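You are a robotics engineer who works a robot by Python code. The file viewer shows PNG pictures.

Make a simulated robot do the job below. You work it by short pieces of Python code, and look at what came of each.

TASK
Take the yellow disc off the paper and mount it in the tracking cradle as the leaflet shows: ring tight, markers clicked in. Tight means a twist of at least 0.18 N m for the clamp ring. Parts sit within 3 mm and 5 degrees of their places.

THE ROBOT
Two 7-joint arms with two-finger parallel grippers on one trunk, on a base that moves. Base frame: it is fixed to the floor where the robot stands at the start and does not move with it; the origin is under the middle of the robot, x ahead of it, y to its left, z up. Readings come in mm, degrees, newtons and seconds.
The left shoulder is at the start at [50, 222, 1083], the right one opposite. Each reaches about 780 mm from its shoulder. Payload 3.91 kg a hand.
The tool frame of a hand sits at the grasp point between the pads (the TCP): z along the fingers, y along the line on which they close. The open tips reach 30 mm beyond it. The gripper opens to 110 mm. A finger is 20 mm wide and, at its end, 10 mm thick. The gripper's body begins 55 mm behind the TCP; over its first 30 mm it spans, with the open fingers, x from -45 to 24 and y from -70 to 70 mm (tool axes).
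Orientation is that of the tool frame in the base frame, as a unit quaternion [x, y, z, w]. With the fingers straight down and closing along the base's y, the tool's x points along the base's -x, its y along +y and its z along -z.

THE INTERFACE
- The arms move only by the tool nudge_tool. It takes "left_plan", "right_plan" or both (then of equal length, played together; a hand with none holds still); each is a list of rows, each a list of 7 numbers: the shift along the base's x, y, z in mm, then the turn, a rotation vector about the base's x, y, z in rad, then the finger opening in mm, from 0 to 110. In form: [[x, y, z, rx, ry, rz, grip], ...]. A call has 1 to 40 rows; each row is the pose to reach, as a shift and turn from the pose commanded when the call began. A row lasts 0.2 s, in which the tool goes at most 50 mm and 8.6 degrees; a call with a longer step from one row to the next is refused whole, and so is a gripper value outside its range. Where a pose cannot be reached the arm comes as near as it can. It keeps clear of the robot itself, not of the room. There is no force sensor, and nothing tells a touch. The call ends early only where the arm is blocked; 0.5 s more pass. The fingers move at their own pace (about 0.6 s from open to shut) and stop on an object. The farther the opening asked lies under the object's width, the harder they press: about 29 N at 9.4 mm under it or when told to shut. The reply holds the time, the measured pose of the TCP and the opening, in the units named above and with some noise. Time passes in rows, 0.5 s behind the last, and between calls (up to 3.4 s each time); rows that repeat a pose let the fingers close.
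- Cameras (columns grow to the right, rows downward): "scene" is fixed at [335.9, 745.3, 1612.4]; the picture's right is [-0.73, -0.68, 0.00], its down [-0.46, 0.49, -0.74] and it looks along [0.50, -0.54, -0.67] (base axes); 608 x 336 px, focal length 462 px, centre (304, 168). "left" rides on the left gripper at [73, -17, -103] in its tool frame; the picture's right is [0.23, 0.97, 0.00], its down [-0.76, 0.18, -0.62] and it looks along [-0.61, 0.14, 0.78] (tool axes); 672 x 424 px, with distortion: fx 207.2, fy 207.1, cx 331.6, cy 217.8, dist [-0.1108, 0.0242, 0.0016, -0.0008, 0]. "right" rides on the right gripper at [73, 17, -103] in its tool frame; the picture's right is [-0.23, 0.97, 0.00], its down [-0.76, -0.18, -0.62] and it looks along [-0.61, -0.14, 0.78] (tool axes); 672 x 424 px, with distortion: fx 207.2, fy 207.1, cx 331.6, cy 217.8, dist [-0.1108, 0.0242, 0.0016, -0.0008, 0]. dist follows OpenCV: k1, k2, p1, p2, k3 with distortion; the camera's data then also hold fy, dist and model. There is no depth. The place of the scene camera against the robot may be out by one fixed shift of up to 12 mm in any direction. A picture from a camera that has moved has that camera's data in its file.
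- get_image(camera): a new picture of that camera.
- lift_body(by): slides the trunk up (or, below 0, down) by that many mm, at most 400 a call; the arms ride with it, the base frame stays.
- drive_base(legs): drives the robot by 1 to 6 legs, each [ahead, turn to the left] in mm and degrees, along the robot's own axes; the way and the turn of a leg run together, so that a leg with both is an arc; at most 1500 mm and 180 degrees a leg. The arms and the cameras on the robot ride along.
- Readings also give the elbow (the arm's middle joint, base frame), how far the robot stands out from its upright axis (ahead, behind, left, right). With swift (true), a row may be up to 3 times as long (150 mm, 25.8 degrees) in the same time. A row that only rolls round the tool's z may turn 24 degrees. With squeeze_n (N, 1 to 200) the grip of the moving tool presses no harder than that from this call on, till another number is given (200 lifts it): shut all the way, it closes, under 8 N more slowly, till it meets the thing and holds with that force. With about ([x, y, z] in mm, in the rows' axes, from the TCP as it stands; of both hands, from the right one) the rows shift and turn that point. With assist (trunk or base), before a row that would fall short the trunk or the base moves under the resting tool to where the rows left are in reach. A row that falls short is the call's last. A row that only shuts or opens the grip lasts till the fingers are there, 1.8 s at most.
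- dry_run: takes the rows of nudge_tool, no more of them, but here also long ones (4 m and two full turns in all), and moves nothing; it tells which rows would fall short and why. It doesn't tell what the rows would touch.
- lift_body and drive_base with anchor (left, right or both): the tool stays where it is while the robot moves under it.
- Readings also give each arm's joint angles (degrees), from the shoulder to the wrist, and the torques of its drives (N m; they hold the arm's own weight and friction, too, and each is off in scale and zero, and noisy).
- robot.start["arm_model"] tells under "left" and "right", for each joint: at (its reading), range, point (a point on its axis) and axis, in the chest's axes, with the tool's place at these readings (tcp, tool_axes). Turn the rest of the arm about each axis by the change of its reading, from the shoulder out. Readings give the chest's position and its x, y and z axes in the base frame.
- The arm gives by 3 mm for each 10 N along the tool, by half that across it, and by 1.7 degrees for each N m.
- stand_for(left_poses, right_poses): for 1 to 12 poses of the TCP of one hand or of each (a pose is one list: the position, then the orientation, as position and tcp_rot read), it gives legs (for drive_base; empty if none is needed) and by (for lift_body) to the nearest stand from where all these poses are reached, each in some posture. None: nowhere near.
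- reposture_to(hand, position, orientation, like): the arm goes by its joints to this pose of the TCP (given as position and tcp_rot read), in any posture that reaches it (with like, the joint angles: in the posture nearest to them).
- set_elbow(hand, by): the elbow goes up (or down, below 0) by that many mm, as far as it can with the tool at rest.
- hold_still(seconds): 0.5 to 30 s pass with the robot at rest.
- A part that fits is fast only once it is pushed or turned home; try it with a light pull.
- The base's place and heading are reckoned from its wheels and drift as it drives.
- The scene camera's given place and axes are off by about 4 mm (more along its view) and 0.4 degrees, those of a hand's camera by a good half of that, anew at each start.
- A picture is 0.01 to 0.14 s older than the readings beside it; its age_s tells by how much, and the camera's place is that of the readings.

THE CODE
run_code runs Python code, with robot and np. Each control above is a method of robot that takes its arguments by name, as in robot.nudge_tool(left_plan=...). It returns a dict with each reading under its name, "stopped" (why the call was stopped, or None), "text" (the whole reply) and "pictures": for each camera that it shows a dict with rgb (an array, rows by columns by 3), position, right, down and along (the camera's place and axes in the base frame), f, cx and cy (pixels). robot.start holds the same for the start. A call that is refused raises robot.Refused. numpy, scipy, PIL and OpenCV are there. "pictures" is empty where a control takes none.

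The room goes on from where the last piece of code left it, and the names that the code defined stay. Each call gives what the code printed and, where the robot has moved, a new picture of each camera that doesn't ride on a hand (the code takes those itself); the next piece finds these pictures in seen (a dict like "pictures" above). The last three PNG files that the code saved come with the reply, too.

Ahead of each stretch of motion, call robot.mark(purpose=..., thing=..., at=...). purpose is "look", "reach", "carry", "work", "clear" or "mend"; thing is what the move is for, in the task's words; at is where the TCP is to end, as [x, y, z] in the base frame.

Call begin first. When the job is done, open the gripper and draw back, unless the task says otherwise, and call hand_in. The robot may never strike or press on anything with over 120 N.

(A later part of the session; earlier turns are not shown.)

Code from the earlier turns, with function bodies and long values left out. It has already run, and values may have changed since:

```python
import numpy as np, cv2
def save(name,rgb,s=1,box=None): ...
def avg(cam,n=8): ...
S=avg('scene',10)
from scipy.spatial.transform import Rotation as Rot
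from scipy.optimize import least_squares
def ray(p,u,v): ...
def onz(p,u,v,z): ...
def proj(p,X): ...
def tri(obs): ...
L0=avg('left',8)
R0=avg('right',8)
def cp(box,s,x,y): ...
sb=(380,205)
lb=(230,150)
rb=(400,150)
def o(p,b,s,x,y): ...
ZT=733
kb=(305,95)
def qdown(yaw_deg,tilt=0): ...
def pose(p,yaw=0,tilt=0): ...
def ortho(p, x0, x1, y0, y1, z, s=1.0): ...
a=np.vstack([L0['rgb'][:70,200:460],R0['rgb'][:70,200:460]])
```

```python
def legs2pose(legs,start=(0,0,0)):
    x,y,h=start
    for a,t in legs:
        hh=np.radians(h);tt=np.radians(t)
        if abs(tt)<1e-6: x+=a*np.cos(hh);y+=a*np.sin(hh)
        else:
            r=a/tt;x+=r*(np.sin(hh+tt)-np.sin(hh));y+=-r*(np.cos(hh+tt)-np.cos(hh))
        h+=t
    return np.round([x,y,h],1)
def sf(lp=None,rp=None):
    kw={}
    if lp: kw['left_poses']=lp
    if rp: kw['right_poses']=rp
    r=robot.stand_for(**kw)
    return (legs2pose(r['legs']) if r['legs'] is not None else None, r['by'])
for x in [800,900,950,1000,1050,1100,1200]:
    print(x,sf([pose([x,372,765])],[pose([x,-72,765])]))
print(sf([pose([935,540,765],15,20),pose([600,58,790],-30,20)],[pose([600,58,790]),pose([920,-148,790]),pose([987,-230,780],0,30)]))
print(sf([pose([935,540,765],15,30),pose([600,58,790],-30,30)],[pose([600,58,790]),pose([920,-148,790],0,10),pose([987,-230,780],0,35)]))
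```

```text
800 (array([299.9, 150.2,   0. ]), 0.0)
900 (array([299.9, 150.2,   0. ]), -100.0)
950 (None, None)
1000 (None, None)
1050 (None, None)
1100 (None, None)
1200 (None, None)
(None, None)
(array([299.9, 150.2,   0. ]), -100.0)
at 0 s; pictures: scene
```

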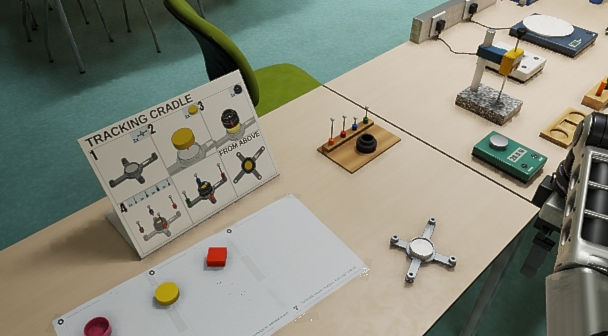

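```python
AM=robot.start['arm_model']
def fk(side,q,full=False):
    m=AM[side];T=np.eye(4);pts=[]
    for i in range(7):
        a=np.array(m['axis'][i]);a=a/np.linalg.norm(a);p=np.array(m['point'][i])
        pts.append(T[:3,:3]@p+T[:3,3])
        R=Rot.from_rotvec(a*np.radians(q[i]-m['at'][i])).as_matrix()
        Ti=np.eye(4);Ti[:3,:3]=R;Ti[:3,3]=p-R@p
        T=T@Ti
    pos=T[:3,:3]@np.array(m['tcp'])+T[:3,3]
    R=T[:3,:3]@np.array(m['tool_axes']).T
    return (pos,R,pts) if full else (pos,R)
def ik(side,pos,quat,base=(300,150,0),cz=983,q0=None,w=0.02):
    m=AM[side];rg=np.array(m['range'])
    Rb=Rot.from_euler('z',base[2],degrees=True)
    p=Rb.inv().apply(np.array(pos)-[base[0],base[1],cz]);Rt=(Rb.inv()*Rot.from_quat(quat)).as_matrix()
    if q0 is None:q0=np.array(m['at'])
    q0=np.clip(q0,rg[:,0]+.1,rg[:,1]-.1)
    def f(q):
        a,R=fk(side,q)
        return np.r_[a-p,Rot.from_matrix(R@Rt.T).as_rotvec()*300,w*(q-q0)]
    s=least_squares(f,q0,bounds=(rg[:,0],rg[:,1]))
    e=f(s.x);pts=fk(side,s.x,True)[2]
    return s.x.round(1),round(np.linalg.norm(e[:3]),1),round(np.degrees(np.linalg.norm(e[3:6])/300),1),(Rb.apply(pts[3])+[base[0],base[1],cz]).round()
for base,cz in [((300,150,0),983),((310,130,0),960),((315,130,-3),960)]:
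    print(base,cz)
    for side,p,yaw,tl in [('left',[935,540,765],15,20),('left',[935,540,765],0,25),('left',[935,540,860],15,25),('left',[600,58,790],-15,25),('left',[600,58,790],-60,25),('left',[580,130,765],-70,35),
        ('right',[600,58,800],0,0),('right',[600,58,800],90,0),('right',[600,58,800],-90,0),('right',[920,-148,790],0,0),('right',[920,-148,860],0,0),('right',[987,-230,780],0,30),('right',[987,-230,840],0,30),('right',[529,40,790],0,30),('right',[529,40,790],60,30),('right',[575,143,790],45,30),('right',[626,-29,790],0,30),('right',[662,78,790],60,30)]:
        print(' ',side,p,yaw,tl,*ik(side,p,qdown(yaw,tl),base,cz))
print(Rot.from_quat(qdown(0,30)).as_matrix().round(2))
```

```text
(300, 150, 0) 983
  left [935, 540, 765] 15 20 [  89.    41.2  -97.5   51.4  -94.6   65.2 -152.5] 0.0 0.0 [587. 553. 976.]
  left [935, 540, 765] 0 25 [  87.1   46.3  -94.6   57.   -93.3   58.8 -167.6] 0.0 0.0 [570. 573. 970.]
  left [935, 540, 860] 15 25 [  98.6   44.7  -96.    58.5  -97.2   71.3 -149.7] 0.0 0.0 [ 573.  567. 1015.]
  left [600, 58, 790] -15 25 [  94.    -3.   -96.6  116.8 -113.6   88.9  -73.6] 0.0 0.0 [ 646.  337. 1001.]
  left [600, 58, 790] -60 25 [  90.5    9.6  -94.7  121.1 -112.5   70.9 -124.2] 0.0 0.0 [647. 402. 984.]
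  left [580, 130, 765] -70 35 [  80.8   31.9  -97.8  138.3 -128.1   60.5 -136.1] 0.0 0.0 [609. 513. 938.]
  right [600, 58, 800] 0 0 [ 75.4  34.1 -74.  130.4 -94.3 103.6 -85.8] 0.0 0.0 [ 600. -223.  924.]
  right [600, 58, 800] 90 0 [  88.6   34.6  -87.1  131.5  -90.    92.9 -172. ] 7.2 1.4 [ 606. -225.  978.]
  right [600, 58, 800] -90 0 [ 72.9  33.4 -71.4 130.4 -95.3 105.9   4. ] 0.0 0.0 [ 599. -220.  913.]
  right [920, -148, 790] 0 0 [  87.2   22.6  -80.6   31.   -98.5   92.1 -172. ] 0.1 0.0 [ 632. -168.  973.]
  right [920, -148, 860] 0 0 [  96.3   22.2  -88.6   30.   -90.5   96.7 -172. ] 2.2 0.3 [ 631. -166. 1015.]
  right [987, -230, 780] 0 30 [  88.    36.9  -95.9   42.8  -90.2   53.9 -172. ] 4.6 0.8 [ 600. -235.  972.]
  right [987, -230, 840] 0 30 [  94.1   37.3  -95.1   43.7  -90.2   60.4 -172. ] 4.9 0.9 [ 598. -237.  999.]
  right [529, 40, 790] 0 30 [  80.1   15.8  -93.1  144.  -119.2  115.   -55.3] 56.4 6.5 [ 637. -134.  932.]
  right [529, 40, 790] 60 30 [  23.4   30.9  -27.5  144.  -118.3  109.1 -172. ] 60.7 6.9 [ 470. -217.  751.]
  right [575, 143, 790] 45 30 [  72.4   26.6  -84.2  144.  -129.2   90.4 -112.4] 0.7 0.1 [ 613. -187.  902.]
  right [626, -29, 790] 0 30 [  47.5   48.8  -53.5  144.  -133.8  107.3 -106.3] 24.3 2.4 [ 511. -286.  851.]
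  right [662, 78, 790] 60 30 [  68.4   48.4  -73.4  132.1 -111.2   71.5 -158.4] 0.0 0.0 [ 549. -282.  910.]
(310, 130, 0) 960
  left [935, 540, 765] 15 20 [  91.3   44.8  -96.8   53.9  -94.4   67.7 -154.1] 0.0 0.0 [585. 548. 963.]
  left [935, 540, 765] 0 25 [  89.3   49.7  -93.7   58.9  -92.6   61.5 -169.5] 0.0 0.0 [568. 566. 956.]
  left [935, 540, 860] 15 25 [ 100.9   47.2  -95.2   58.9  -96.5   73.9 -152.4] 0.0 0.0 [573. 557. 999.]
  left [600, 58, 790] -15 25 [ 9.690e+01  1.000e-01 -9.360e+01  1.222e+02 -1.099e+02  9.080e+01
 -7.210e+01] 0.0 0.0 [656. 333. 995.]
  left [600, 58, 790] -60 25 [  92.7   13.1  -91.5  126.2 -109.1   73.2 -123.5] 0.0 0.0 [654. 400. 973.]
  left [580, 130, 765] -70 35 [  83.1   36.5  -94.7  143.4 -123.5   62.1 -136.9] 0.0 0.0 [609. 513. 928.]
  right [600, 58, 800] 0 0 [ 79.2  29.  -73.  129.8 -89.8 105.  -80.6] 0.0 0.0 [ 626. -220.  915.]
  right [600, 58, 800] 90 0 [  79.1   28.9  -72.9  129.8  -89.9  105.1 -170.5] 0.0 0.0 [ 626. -219.  915.]
  right [600, 58, 800] -90 0 [ 79.3  29.  -73.1 129.8 -89.8 104.9   9.5] 0.0 0.0 [ 626. -220.  916.]
  right [920, -148, 790] 0 0 [  88.3   25.3  -78.9   40.6  -98.9   95.5 -165.3] 0.0 0.0 [ 637. -202.  955.]
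  right [920, -148, 860] 0 0 [  95.7   22.7  -78.7   35.5  -98.   102.1 -167.6] 0.0 0.0 [ 640. -189.  992.]
  right [987, -230, 780] 0 30 [  82.3   37.9  -75.6   48.8 -106.4   63.7 -169. ] 0.0 0.0 [ 605. -260.  932.]
  right [987, -230, 840] 0 30 [  88.6   37.4  -74.8   47.9 -105.6   70.2 -170. ] 0.0 0.0 [ 608. -257.  959.]
  right [529, 40, 790] 0 30 [  87.7    8.2  -89.6  144.  -107.7  115.   -46.7] 48.7 5.8 [ 657. -115.  948.]
  right [529, 40, 790] 60 30 [  36.8   24.4  -36.4  144.  -114.8  115.  -157.9] 64.3 7.5 [ 538. -204.  749.]
  right [575, 143, 790] 45 30 [  76.9   19.8  -82.3  143.  -124.2   93.7 -107.2] 0.0 0.0 [ 640. -174.  898.]
  right [626, -29, 790] 0 30 [  55.8   41.6  -56.2  144.  -128.2  115.   -99.7] 27.8 3.0 [ 559. -277.  838.]
  right [662, 78, 790] 60 30 [  71.3   43.6  -71.8  133.2 -109.8   75.9 -153.1] 0.0 0.0 [ 578. -284.  893.]
(315, 130, -3) 960
  left [935, 540, 765] 15 20 [  91.8   52.   -96.9   60.7  -95.8   68.  -151.3] 0.0 0.0 [587. 561. 964.]
  left [935, 540, 765] 0 25 [  89.7   56.6  -94.2   65.1  -93.7   61.4 -167. ] 0.0 0.0 [569. 577. 957.]
  left [935, 540, 860] 15 25 [ 101.5   54.2  -94.8   65.1  -98.    75.  -150.2] 0.0 0.0 [575. 569. 996.]
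  left [600, 58, 790] -15 25 [  96.8    1.9  -93.5  124.7 -109.7   92.4  -68.8] 0.0 0.0 [672. 324. 994.]
  left [600, 58, 790] -60 25 [  92.5   15.4  -91.4  129.1 -110.1   74.6 -120. ] 0.0 0.0 [671. 394. 972.]
  left [580, 130, 765] -70 35 [  84.8   38.   -96.5  144.  -123.6   61.5 -134.3] 9.8 0.9 [631. 504. 936.]
  right [600, 58, 800] 0 0 [ 79.6  25.7 -73.7 128.3 -90.2 105.  -81.8] 0.0 0.0 [ 620. -220.  916.]
  right [600, 58, 800] 90 0 [  79.7   25.7  -73.8  128.3  -90.2  104.9 -171.7] 0.0 0.0 [ 620. -220.  916.]
  right [600, 58, 800] -90 0 [ 79.5  25.6 -73.6 128.3 -90.2 105.1   8.3] 0.0 0.0 [ 620. -220.  915.]
  right [920, -148, 790] 0 0 [  88.9   19.7  -79.7   35.8  -98.7   94.9 -167.4] 0.0 0.0 [ 635. -191.  958.]
  right [920, -148, 860] 0 0 [  96.3   16.7  -79.5   29.7  -97.8  101.4 -170.2] 0.1 0.0 [ 638. -176.  996.]
  right [987, -230, 780] 0 30 [  83.1   32.9  -76.4   45.4 -105.8   63.3 -170.5] 0.0 0.0 [ 605. -253.  934.]
  right [987, -230, 840] 0 30 [  89.3   32.3  -75.6   44.4 -104.9   69.6 -171.4] 0.0 0.0 [ 607. -251.  962.]
  right [529, 40, 790] 0 30 [  86.8    7.   -89.2  144.  -109.2  115.   -49.1] 45.0 5.4 [ 649. -126.  944.]
  right [529, 40, 790] 60 30 [  37.4   22.4  -38.7  144.  -115.8  115.  -158.6] 59.2 6.9 [ 530. -206.  747.]
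  right [575, 143, 790] 45 30 [  77.2   17.2  -82.8  141.7 -124.    92.8 -108.5] 0.0 0.0 [ 633. -178.  898.]
  right [626, -29, 790] 0 30 [  56.3   38.9  -57.7  144.  -129.3  115.  -100.5] 22.5 2.4 [ 551. -279.  834.]
  right [662, 78, 790] 60 30 [  71.9   40.   -72.6  131.7 -109.8   76.1 -154.1] 0.0 0.0 [ 574. -283.  891.]
[[-0.87  0.    0.5 ]
 [ 0.    1.    0.  ]
 [-0.5   0.   -0.87]]
at 0 s; pictures: none, as the robot has not moved
```

```python
np.set_printoptions(suppress=True,linewidth=150)
for uv in [(0,141),(231,208),(500,274),(700,328),(900,388)]:
    print(onz(L0,*cp((0,0),2,*uv),733).round())
for uv in [(588,334),(800,300),(1000,274)]:
    print(onz(R0,*cp((0,0),2,*uv),733).round())
for base,cz in [((300,80,0),1040),((300,110,0),1040)]:
    print(base,cz)
    for side,p,yaw,tl in [('left',[920,536,768],20,30),('left',[880,520,860],20,30),('left',[600,58,790],-40,30),('left',[569,163,765],-74,45),('left',[569,163,765],-60,40),
        ('right',[600,58,800],0,0),('right',[600,58,800],90,0),('right',[600,58,800],-120,0),('right',[920,-148,790],0,0),('right',[920,-148,860],0,0),('right',[975,-230,785],-6,30),('right',[985,-78,785],0,30),('right',[985,-78,860],0,30),('right',[529,25,790],90,30),('right',[522,27,790],60,30),('right',[570,130,790],70,30),('right',[562,143,790],0,30),('right',[618,-40,790],50,30),('right',[655,65,790],60,30)]:
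        print(' ',side,p,yaw,tl,*ik(side,p,qdown(yaw,tl),base,cz))
```

```text
[ 441. -446.  733.]
[ 448. -283.  733.]
[465.  -5. 733.]
[477. 216. 733.]
[492. 486. 733.]
[ 447. -280.  733.]
[459. -64. 733.]
[470. 141. 733.]
(300, 80, 0) 1040
  left [920, 536, 768] 20 30 [  82.7   50.3 -100.3   57.8 -103.3   48.3 -143.9] 0.0 0.0 [ 553.  519. 1010.]
  left [880, 520, 860] 20 30 [  93.2   61.2  -97.7   78.7 -107.5   62.3 -137. ] 0.0 0.0 [ 511.  554. 1046.]
  left [600, 58, 790] -40 30 [  80.5   20.1 -103.   133.3 -137.4   77.9 -100.2] 0.0 0.0 [632. 386. 988.]
  left [569, 163, 765] -74 45 [  69.    65.  -108.   141.7 -137.5   31.4 -163.4] 0.0 0.0 [482. 564. 983.]
  left [569, 163, 765] -60 40 [  65.4   59.8 -105.1  144.  -152.    46.2 -139.1] 10.8 0.8 [499. 550. 966.]
  right [600, 58, 800] 0 0 [  70.1   20.2  -82.1  120.8 -105.8  100.1  -82.1] 0.0 0.0 [ 620. -226.  945.]
  right [600, 58, 800] 90 0 [  75.7   20.7  -87.3  120.8 -102.7   94.8 -170.8] 0.0 0.0 [ 627. -229.  970.]
  right [600, 58, 800] -120 0 [  54.6   16.3  -68.   120.8 -116.   114.7   32. ] 0.0 0.0 [ 591. -208.  877.]
  right [920, -148, 790] 0 0 [  81.5   16.5  -81.1   32.7  -99.8   86.6 -164.1] 0.0 0.0 [ 638. -208. 1000.]
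  right [920, -148, 860] 0 0 [  88.    17.7  -79.9   35.3  -98.9   93.9 -162.8] 0.0 0.0 [ 639. -214. 1033.]
  right [975, -230, 785] -6 30 [  76.3   33.5  -80.8   52.  -114.    57.2 -151.1] 0.0 0.0 [ 602. -290.  982.]
  right [985, -78, 785] 0 30 [  78.6   16.8  -85.3   48.  -116.7   58.7 -142.9] 0.0 0.0 [ 635. -209.  984.]
  right [985, -78, 860] 0 30 [  85.2   18.5  -82.7   51.9 -114.4   66.8 -143.7] 0.0 0.0 [ 638. -218. 1018.]
  right [529, 25, 790] 90 30 [  75.9   49.  -101.2  144.  -116.6   55.2 -172. ] 6.3 0.7 [ 553. -354.  985.]
  right [522, 27, 790] 60 30 [  54.3   39.7  -86.1  144.  -138.3   77.7 -139.8] 38.7 3.0 [ 547. -317.  900.]
  right [570, 130, 790] 70 30 [  67.2   22.5  -91.4  131.8 -131.5   73.  -139.8] 0.0 0.0 [ 610. -237.  930.]
  right [562, 143, 790] 0 30 [  70.9   -5.   -98.9  121.8 -135.1  111.5  -58.2] 0.0 0.0 [627. -97. 940.]
  right [618, -40, 790] 50 30 [  60.4   61.2  -82.4  142.6 -129.5   64.3 -145.8] 0.0 0.0 [ 491. -394.  963.]
  right [655, 65, 790] 60 30 [  66.3   36.7  -84.5  126.7 -125.3   67.8 -149.3] 0.0 0.0 [ 580. -304.  941.]
(300, 110, 0) 1040
  left [920, 536, 768] 20 30 [  83.4   49.5 -101.1   62.5 -107.1   49.8 -136.9] 0.0 0.0 [ 556.  546. 1012.]
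  left [880, 520, 860] 20 30 [  93.4   59.6  -97.9   82.2 -109.7   64.  -131.5] 0.0 0.0 [ 518.  579. 1047.]
  left [600, 58, 790] -40 30 [  81.4   13.4 -103.   128.6 -135.8   78.1  -98.1] 0.0 0.0 [640. 382. 992.]
  left [569, 163, 765] -74 45 [  66.5   57.4 -105.1  141.  -143.4   36.5 -155. ] 0.0 0.0 [510. 572. 965.]
  left [569, 163, 765] -60 40 [  66.2   51.2 -105.7  144.  -155.4   53.  -131.6] 4.9 0.3 [532. 552. 954.]
  right [600, 58, 800] 0 0 [  69.2   26.4  -81.   124.9 -105.7  100.   -84.4] 0.0 0.0 [ 608. -227.  945.]
  right [600, 58, 800] 90 0 [  80.8   27.1  -92.   124.9 -100.3   89.6 -172. ] 0.0 0.0 [ 620. -230.  996.]
  right [600, 58, 800] -120 0 [  54.6   22.6  -67.1  124.9 -114.1  113.4   30.5] 0.0 0.0 [ 584. -210.  883.]
  right [920, -148, 790] 0 0 [  81.5   19.   -80.8   31.7  -99.6   86.5 -167.6] 0.0 0.0 [ 635. -190. 1001.]
  right [920, -148, 860] 0 0 [  88.    20.3  -79.8   34.4  -98.9   93.8 -166.3] 0.0 0.0 [ 636. -197. 1034.]
  right [975, -230, 785] -6 30 [  76.    35.2  -79.7   49.3 -111.7   56.2 -156.4] 0.0 0.0 [ 598. -268.  982.]
  right [985, -78, 785] 0 30 [  78.1   20.6  -84.1   49.5 -116.    58.2 -145.7] 0.0 0.0 [ 630. -198.  983.]
  right [985, -78, 860] 0 30 [  84.7   22.3  -81.6   53.3 -113.8   66.5 -146.4] 0.0 0.0 [ 632. -207. 1017.]
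  right [529, 25, 790] 90 30 [ 103.5   49.  -130.6  144.  -113.3   35.3 -172. ] 12.4 1.3 [ 554. -327. 1076.]
  right [522, 27, 790] 60 30 [  61.7   49.9  -92.5  144.  -133.7   66.1 -143.8] 48.9 4.1 [ 532. -327.  941.]
  right [570, 130, 790] 70 30 [  65.7   29.4  -90.2  136.  -131.2   72.2 -143. ] 0.0 0.0 [ 595. -241.  929.]
  right [562, 143, 790] 0 30 [  69.6    0.6  -98.7  127.8 -136.9  112.9  -58.7] 0.0 0.0 [628. -96. 933.]
  right [618, -40, 790] 50 30 [  60.1   69.1  -82.1  143.  -126.    59.3 -152. ] 0.0 0.0 [ 459. -383.  980.]
  right [655, 65, 790] 60 30 [  64.8   43.3  -82.8  129.2 -123.5   66.2 -153.5] 0.0 0.0 [ 560. -302.  944.]
at 0 s; pictures: none, as the robot has not moved
```

```python
chk=sf([pose([900,222,765])],[pose([900,-222,765])]);print(chk)
def show(r,keys=('left_position','left_tcp_rot','left_grip_width','right_position','right_tcp_rot','right_grip_width','robot x, y, heading','chest position','stopped','clock')):
    for k in keys:
        if k in r: print(k,r[k])
if chk[0] is not None and chk[0][0]>290:
    robot.mark(purpose='reach',thing='yellow disc',at=[925,537,765])
    r=robot.drive_base(legs=[[156,30],[156,-30.2]])
    print(r['text']);last=r
```

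```text
(array([300. ,  74.8,   0. ]), -100.0)
clock: 3.6
left_position: [679.2, 221.6, 1063.9]
left_tcp_rot: [0.007, 1.0, 0.0, -0.001]
left_grip_width: 110.2
left_joint angles: [110.9, 41.6, -81.4, 108.5, -67.3, 105.6, -108.6]
left_joint torques: [10.52, -0.83, 5.42, -1.91, -0.01, -0.07, 0.04]
left_elbow: [578.4, 478.4, 1167.5]
right_position: [660.2, -108.2, 1027.2]
right_tcp_rot: [0.009, 1.0, 0.0, 0.0]
right_grip_width: 109.8
right_joint angles: [89.5, 45.7, -61.4, 116.7, -76.8, 115.1, -106.1]
right_joint torques: [10.47, 0.32, 6.81, 0.37, 0.1, -0.01, 0.2]
right_elbow: [563.5, -349.7, 1091.6]
trunk travel left (down, up): [-325.0, 157.0]
robot x, y, heading: [303.7, 81.2, -1.2]
stands out: [420.0, 293.0, 467.0, 492.0]
chest position: [301.3, 77.8, 1082.3]
chest axes: [[0.9998, -0.0181, -0.0001], [0.0181, 0.9998, 0.0001], [0.0001, -0.0001, 1.0]]
at 4 s; pictures: scene
```

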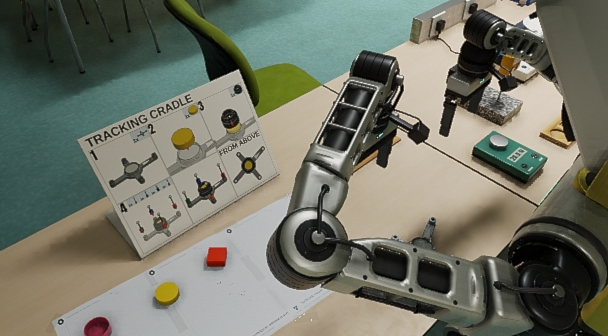

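```python
L1=avg('left',6);R1=avg('right',6)
save('left.png',L1['rgb'],2);save('right.png',R1['rgb'],2);save('scene.png',seen['scene']['rgb'],3)
for p in (L1,R1): print({k:v for k,v in p.items() if k in('position','right','down','along')})
```

```text
{'position': array([ 606. ,  205.8, 1167.6]), 'right': array([-0.2117,  0.9774,  0.0005]), 'down': array([0.7644, 0.1653, 0.6231]), 'along': array([ 0.6089,  0.1323, -0.7821])}
{'position': array([ 587.5,  -90.5, 1130.2]), 'right': array([ 0.2455,  0.9694, -0.0002]), 'down': array([ 0.7579, -0.1918,  0.6235]), 'along': array([ 0.6045, -0.1532, -0.7818])}
at 4 s; pictures: left.png, right.png, scene.png
```

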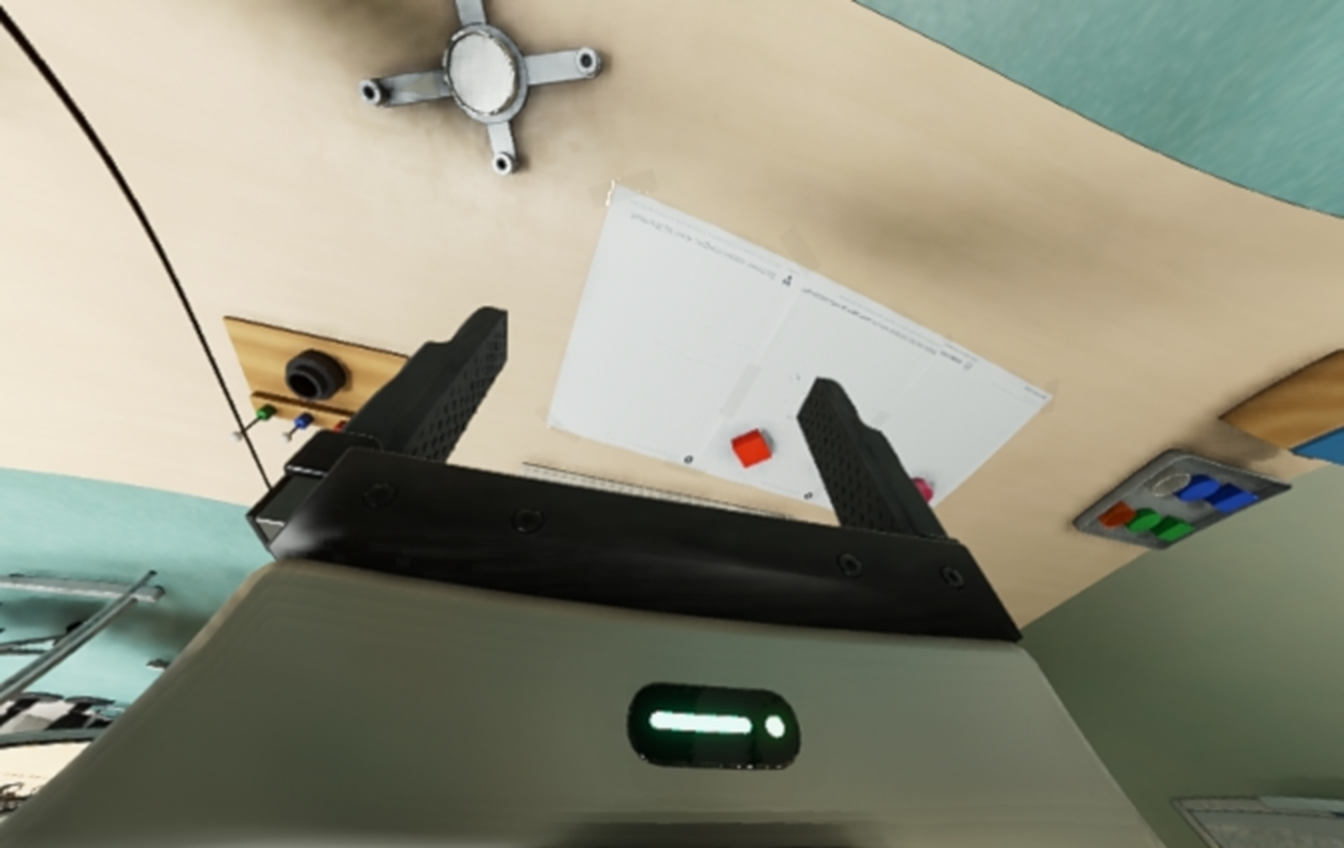

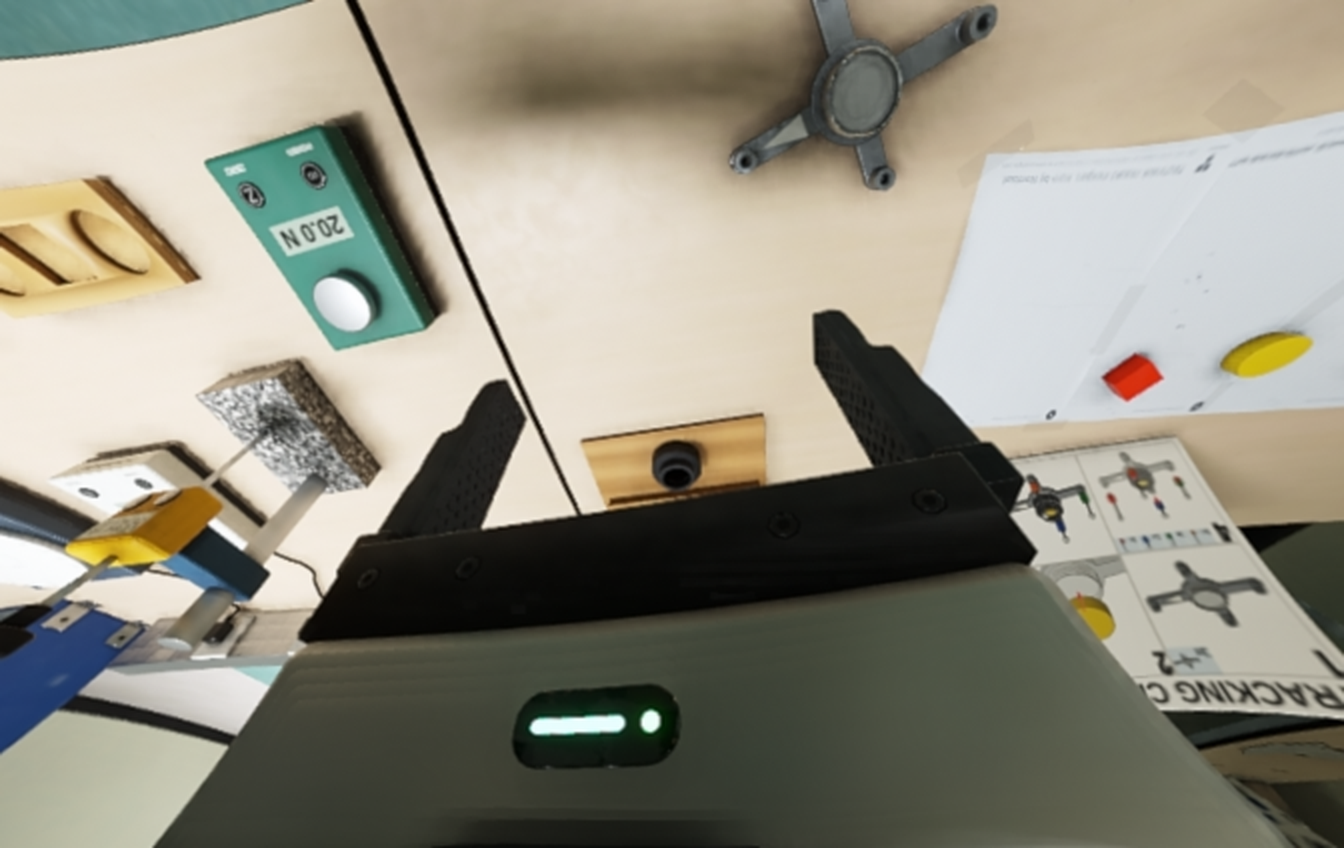

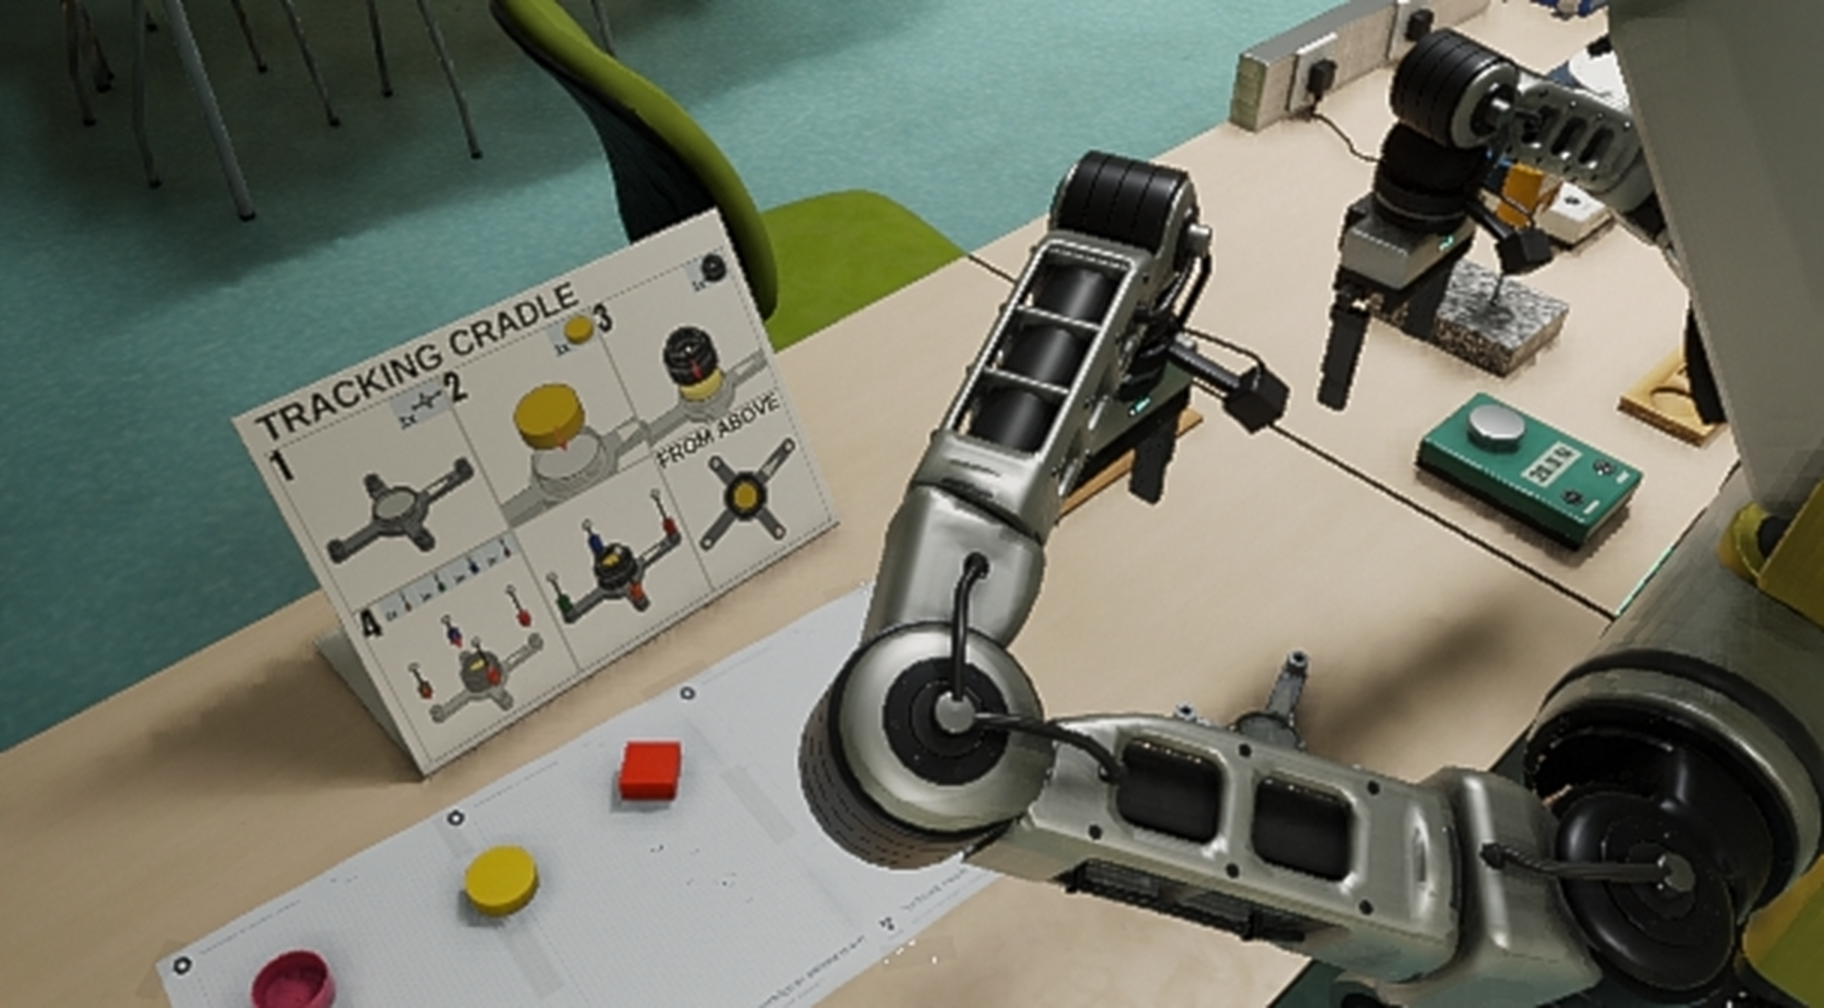

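```python
def o2(p,x,y): return o(p,(0,0),2,x,y)
for n,a,b in [('red',(371,92),(744,160)),('blue',(503,162),(884,180)),('green',(585,61),(984,22)),('hub',(481,70),(862,92)),('paper',(613,183),(987,154)),('mark',(688,459),(1051,414)),('mark2',(808,495),(1196,406)),('board',(224,316),(582,439)),('ringtop',(305,384),(677,475))]:
    print(n,tri([o2(L1,*a),o2(R1,*b)]))
print(onz(R1,*cp((0,0),2,1272,357),747))
print(tri([o(S,(0,0),3,501,876),o2(R1,1272,357)]))
save('a.png',np.hstack([L1['rgb'][0:100,170:320],R1['rgb'][0:100,355:505]]),6)
save('b.png',np.hstack([L1['rgb'][150:250,100:220],R1['rgb'][180:280,275:395]]),7)
save('c.png',np.rot90(R1['rgb'][200:400,480:672],2).copy(),6)
```

```text
red (array([623.41986246, -35.27456089, 756.43781563]), [0.1452511464023892, 0.1452511464023672])
blue (array([659.20541408,  74.57747755, 757.76101643]), [1.7913562538566292, 1.7913562538566348])
green (array([574.16000241, 137.257631  , 762.85679289]), [0.332409326386044, 0.33240932638612974])
hub (array([595.2764001 ,  56.55347701, 759.42184504]), [1.4430870682134977, 1.4430870682135324])
paper (array([659.54948371, 169.6795976 , 741.20188215]), [1.0038397887432726, 1.0038397887435102])
mark (array([974.4637858 , 319.44504692, 736.91065109]), [0.9494176210648295, 0.9494176210647974])
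mark2 (array([1009.4732943 ,  518.58304775,  735.3472367 ]), [1.4513139643284474, 1.4513139643282753])
board (array([ 868.28158355, -264.48036886,  740.86533324]), [0.5038201590889787, 0.5038201590887478])
ringtop (array([ 922.30190497, -159.68445292,  775.24149765]), [0.16326178382347287, 0.16326178382376827])
[938.95614443 538.24697069 747.        ]
(array([936.87066343, 540.172594  , 743.92985963]), [3.656794564613072, 3.656794564613198])
at 4 s; pictures: a.png, b.png, c.png
```

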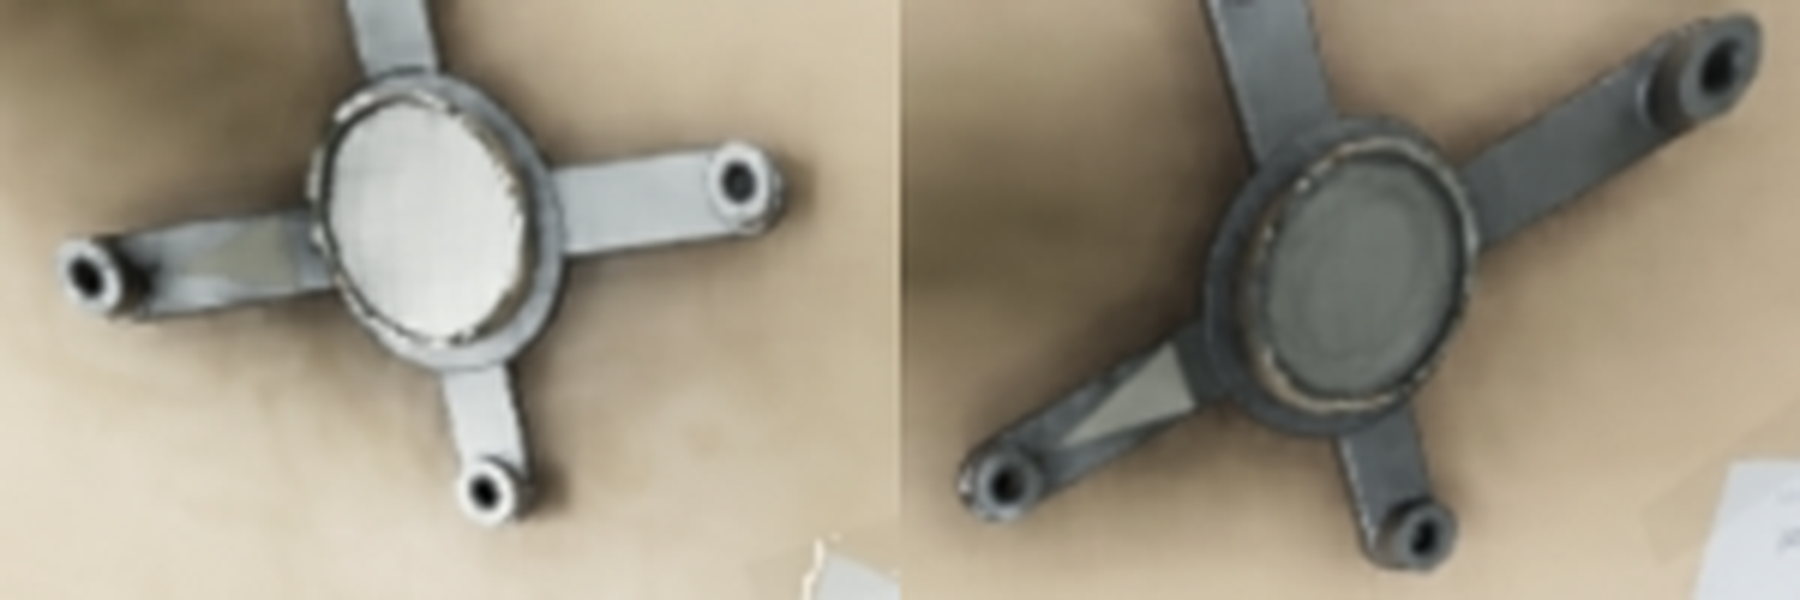

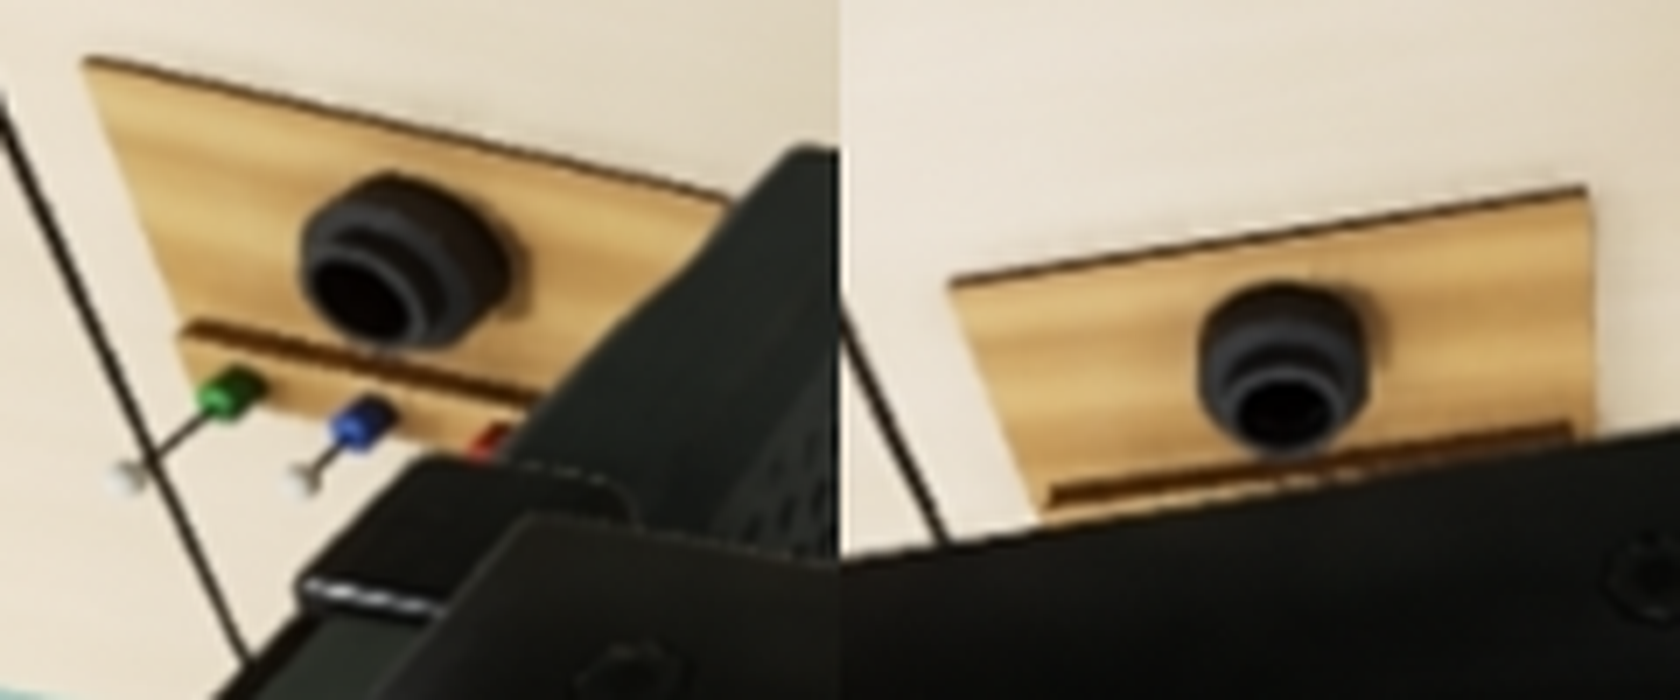

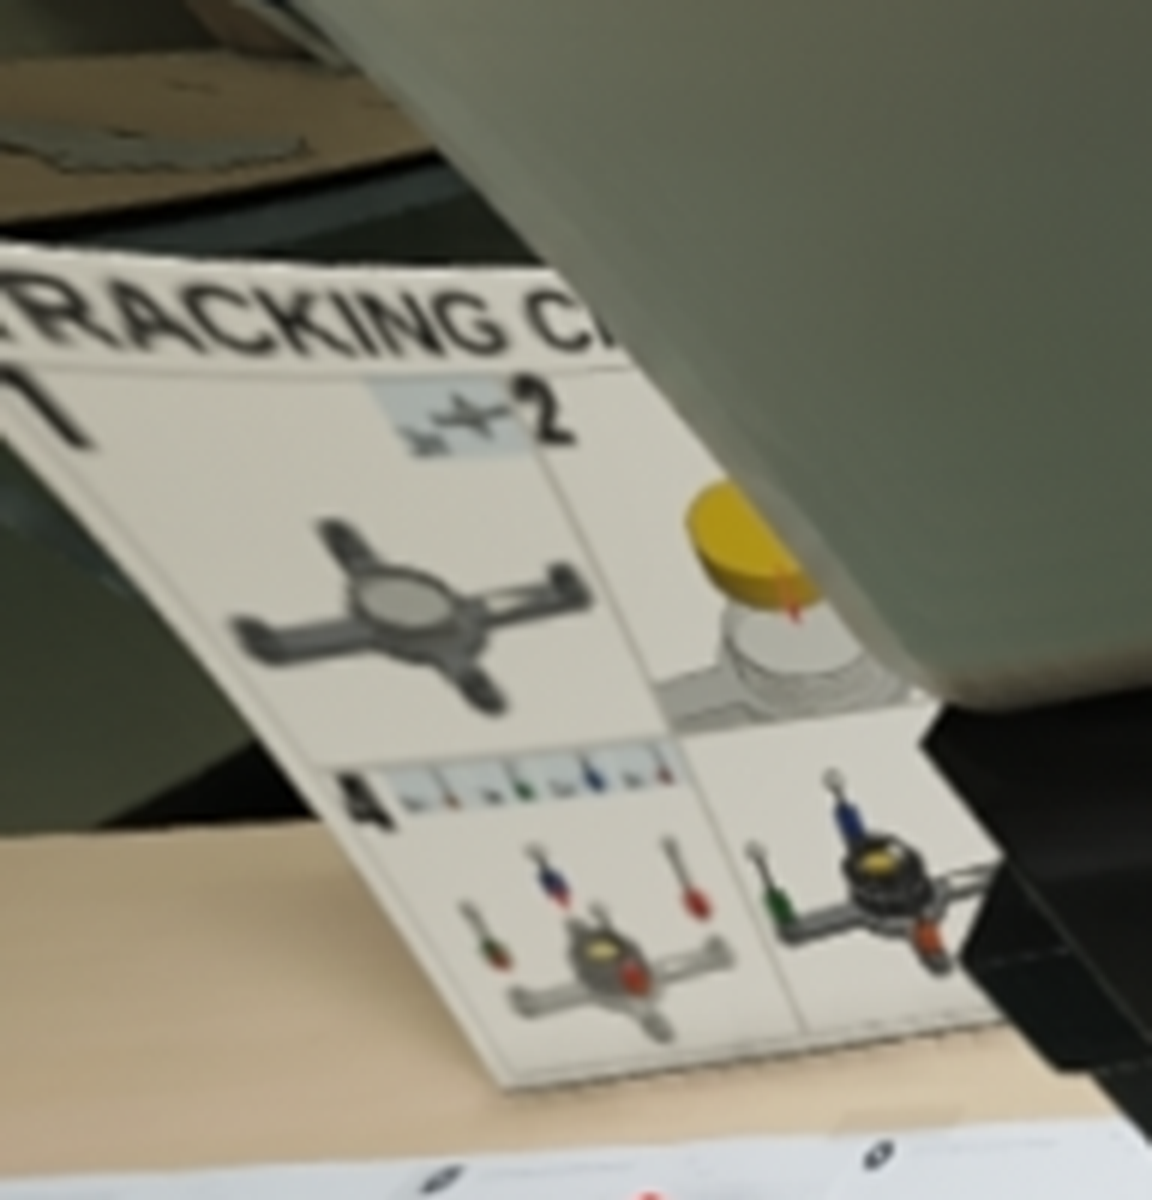

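```python
from scipy.spatial.transform import Slerp
from scipy.interpolate import PchipInterpolator
CMD={}
def sync(r,sides=('left','right')):
    for s in sides:
        g=CMD[s]['g'] if s in CMD else 110.
        CMD[s]={'p':np.array(r[s+'_position'],float),'R':Rot.from_quat(r[s+'_tcp_rot']),'g':g}
sync(last)
def RD(yaw,tilt=0): return Rot.from_quat(qdown(yaw,tilt))
def path(side,wps,v=35,w=7,n=None,ease=True):
    """wps: list of (pos,Rot or None,grip or None). smooth path through them; v mm/row, w deg/row peak"""
    c=CMD[side];Ps=[c['p']];Rs=[c['R']];Gs=[c['g']]
    for p,R,g in wps:
        Ps.append(np.array(p,float) if p is not None else Ps[-1]);Rs.append(R if R is not None else Rs[-1]);Gs.append(g if g is not None else Gs[-1])
    d=[max(np.linalg.norm(Ps[i+1]-Ps[i])/v,np.degrees((Rs[i+1]*Rs[i].inv()).magnitude())/w,0.3) for i in range(len(wps))]
    s=np.r_[0,np.cumsum(d)]
    if n is None: n=int(np.ceil(s[-1]*(1.25 if ease else 1)))+(1 if ease else 0)
    t=np.arange(1,n+1)/n
    if ease:
        tt=np.linspace(0,1,1001);vel=np.clip(np.minimum(tt,1-tt)/0.2,0.15,1);cs=np.r_[0,np.cumsum((vel[1:]+vel[:-1])/2)];t=np.interp(t,tt,cs/cs[-1])
    u=np.clip(t*s[-1],0,s[-1])
    Pi=PchipInterpolator(s,np.array(Ps))(u) if len(wps)>1 else np.array([np.interp(u,s,[Ps[0][k],Ps[1][k]]) for k in range(3)]).T
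    Ri=Slerp(s,Rot.concatenate(Rs))(u);Gi=np.interp(u,s,Gs)
    return [(Pi[i],Ri[i],float(Gi[i])) for i in range(n)]
def rows(side,tr):
    c=CMD[side]
    return [list(map(float,np.r_[p-c['p'],(R*c['R'].inv()).as_rotvec(),g])) for p,R,g in tr]
def pad(tr,n): return tr+[tr[-1]]*(n-len(tr))
LOG=[]
def go(left=None,right=None,dry=False,quiet=False,**kw):
    global last
    n=max(len(left or []),len(right or []));a={}
    if left: a['left_plan']=rows('left',pad(left,n))
    if right: a['right_plan']=rows('right',pad(right,n))
    if dry:
        r=robot.dry_run(**a);print(r['text']);return r
    r=robot.nudge_tool(**a,**kw);last=r;LOG.append(r)
    for s,tr in (('left',left),('right',right)):
        if tr:
            CMD[s]={'p':np.array(tr[-1][0],float),'R':tr[-1][1],'g':tr[-1][2]}
            e=np.array(r[s+'_position'])-CMD[s]['p'];er=np.degrees((Rot.from_quat(r[s+'_tcp_rot'])*CMD[s]['R'].inv()).as_rotvec())
            if not quiet: print(s,'pos',r[s+'_position'],'err',e.round(1),'rot err',er.round(2),'grip',r[s+'_grip_width'],'\n  q',r[s+'_joint angles'],'tau',r[s+'_joint torques'])
    if r['stopped'] or not quiet: print('stopped',r['stopped'],'chest',r['chest position'],'t',r['clock'])
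    return r
Rg=RD(22,22);zt=Rg.apply([0,0,1])
G=np.array([937,530,744.])-30*zt
pre=G-zt*70+[0,0,15]
tr=path('left',[(pre,Rg,80)])
print(len(tr),pre,G)
go(left=tr,dry=True)
go(left=tr+[(G,Rg,80)],dry=True)
```

```text
17 [902.26708148 515.96699002 851.71838546] [926.58012444 525.79009701 771.81551564]
every row is in reach
every row is in reach
at 4 s; pictures: scene
```

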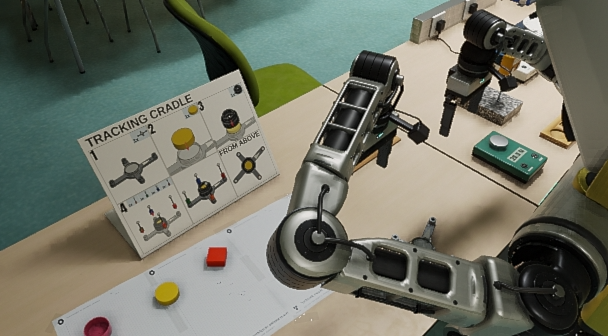

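```python
robot.mark(purpose='reach',thing='yellow disc',at=list(map(float,G)))
go(left=tr)
def snap(side,n=6):
    p=avg(side,n);p['tcp']=np.array(last[side+'_position']);p['rot']=Rot.from_quat(last[side+'_tcp_rot']);p['side']=side
    p['cmd']=dict(CMD[side]);return p
L2=snap('left');save('left.png',L2['rgb'],2)
print({k:v for k,v in L2.items() if k in('position','right','down','along')})
```

```text
left pos [903.2, 514.0, 853.9] err [ 0.9 -2.   2.2] rot err [-0.03 -0.08 -0.05] grip 80.4 
  q [84.9, 53.5, -92.8, 63.4, -102.6, 64.2, -143.3] tau [12.87, 0.93, 5.39, 0.44, -0.28, -0.36, 0.09]
stopped None chest [300.9, 79.0, 1085.2] t 7.4
{'position': array([811.1, 460. , 920.5]), 'right': array([-0.5601,  0.824 , -0.0858]), 'down': array([0.3704, 0.3417, 0.8637]), 'along': array([ 0.741 ,  0.452 , -0.4966])}
at 7 s; pictures: scene, left.png
```

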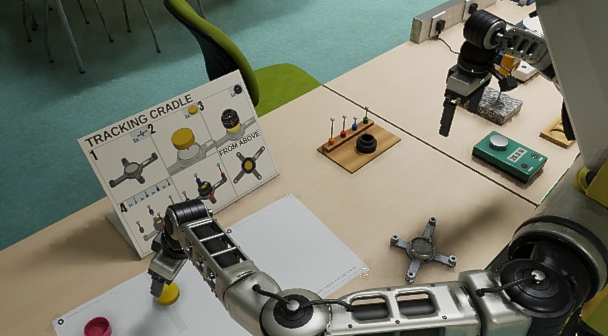

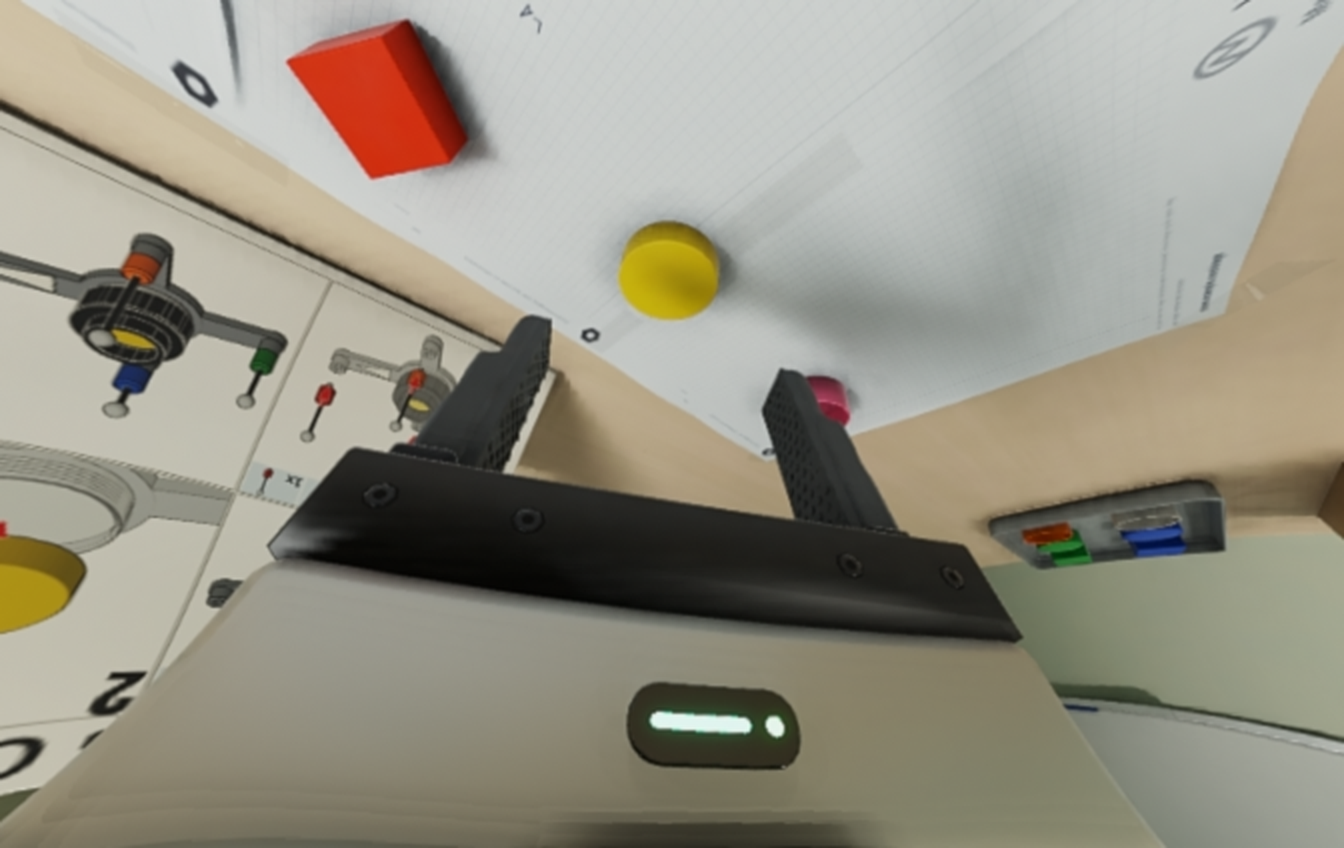

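```python
for i in range(4):
    r=robot.get_image(camera='left');p=r['pictures']['left'];print(p['position'],p['along'],[k for k in r.keys()])
print('mark',tri([o2(L2,195,83),o2(L1,688,459),o2(R1,1051,414)]),tri([o2(L2,195,83),o2(L1,688,459)]))
print('mark2',tri([o2(L2,590,335),o2(L1,808,495),o2(R1,1196,406)]),tri([o2(L2,590,335),o2(L1,808,495)]))
print('disc',tri([o2(L2,669,278),o2(R1,1272,357)]),tri([o2(L2,669,278),o(S,(0,0),3,501,876)]))
save('a.png',L2['rgb'],12,(295,100,375,180))
save('b.png',np.rot90(L2['rgb'][90:330,0:250],2).copy(),5)
```

```text
[811.1 460.  920.5] [ 0.741   0.452  -0.4966] ['stopped', 'text', 'taken', 'pictures']
[811.1 460.  920.5] [ 0.741   0.452  -0.4966] ['stopped', 'text', 'taken', 'pictures']
[811.1 460.  920.5] [ 0.741   0.452  -0.4966] ['stopped', 'text', 'taken', 'pictures']
[811.1 460.  920.5] [ 0.741   0.452  -0.4966] ['stopped', 'text', 'taken', 'pictures']
mark (array([974.42306708, 319.32624908, 737.19926379]), [0.3301614836459373, 1.1144416402221178, 0.7886767516343752]) (array([973.88627208, 319.47459534, 737.22979927]), [0.7085673347989726, 0.7085673347990503])
mark2 (array([1008.98549135,  517.76277939,  736.28429955]), [0.6347979494449528, 1.7781323555880004, 1.1579058853596336]) (array([1005.84303861,  516.55879963,  738.64747509]), [1.0565213844831818, 1.056521384482929])
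disc (array([930.57075066, 525.65227742, 754.01499335]), [1.4745377161466264, 1.4745377161468705]) (array([947.00067497, 536.45432448, 725.5278683 ]), [1.569323695172346, 1.5693236951720833])
at 7 s; pictures: a.png, b.png
```

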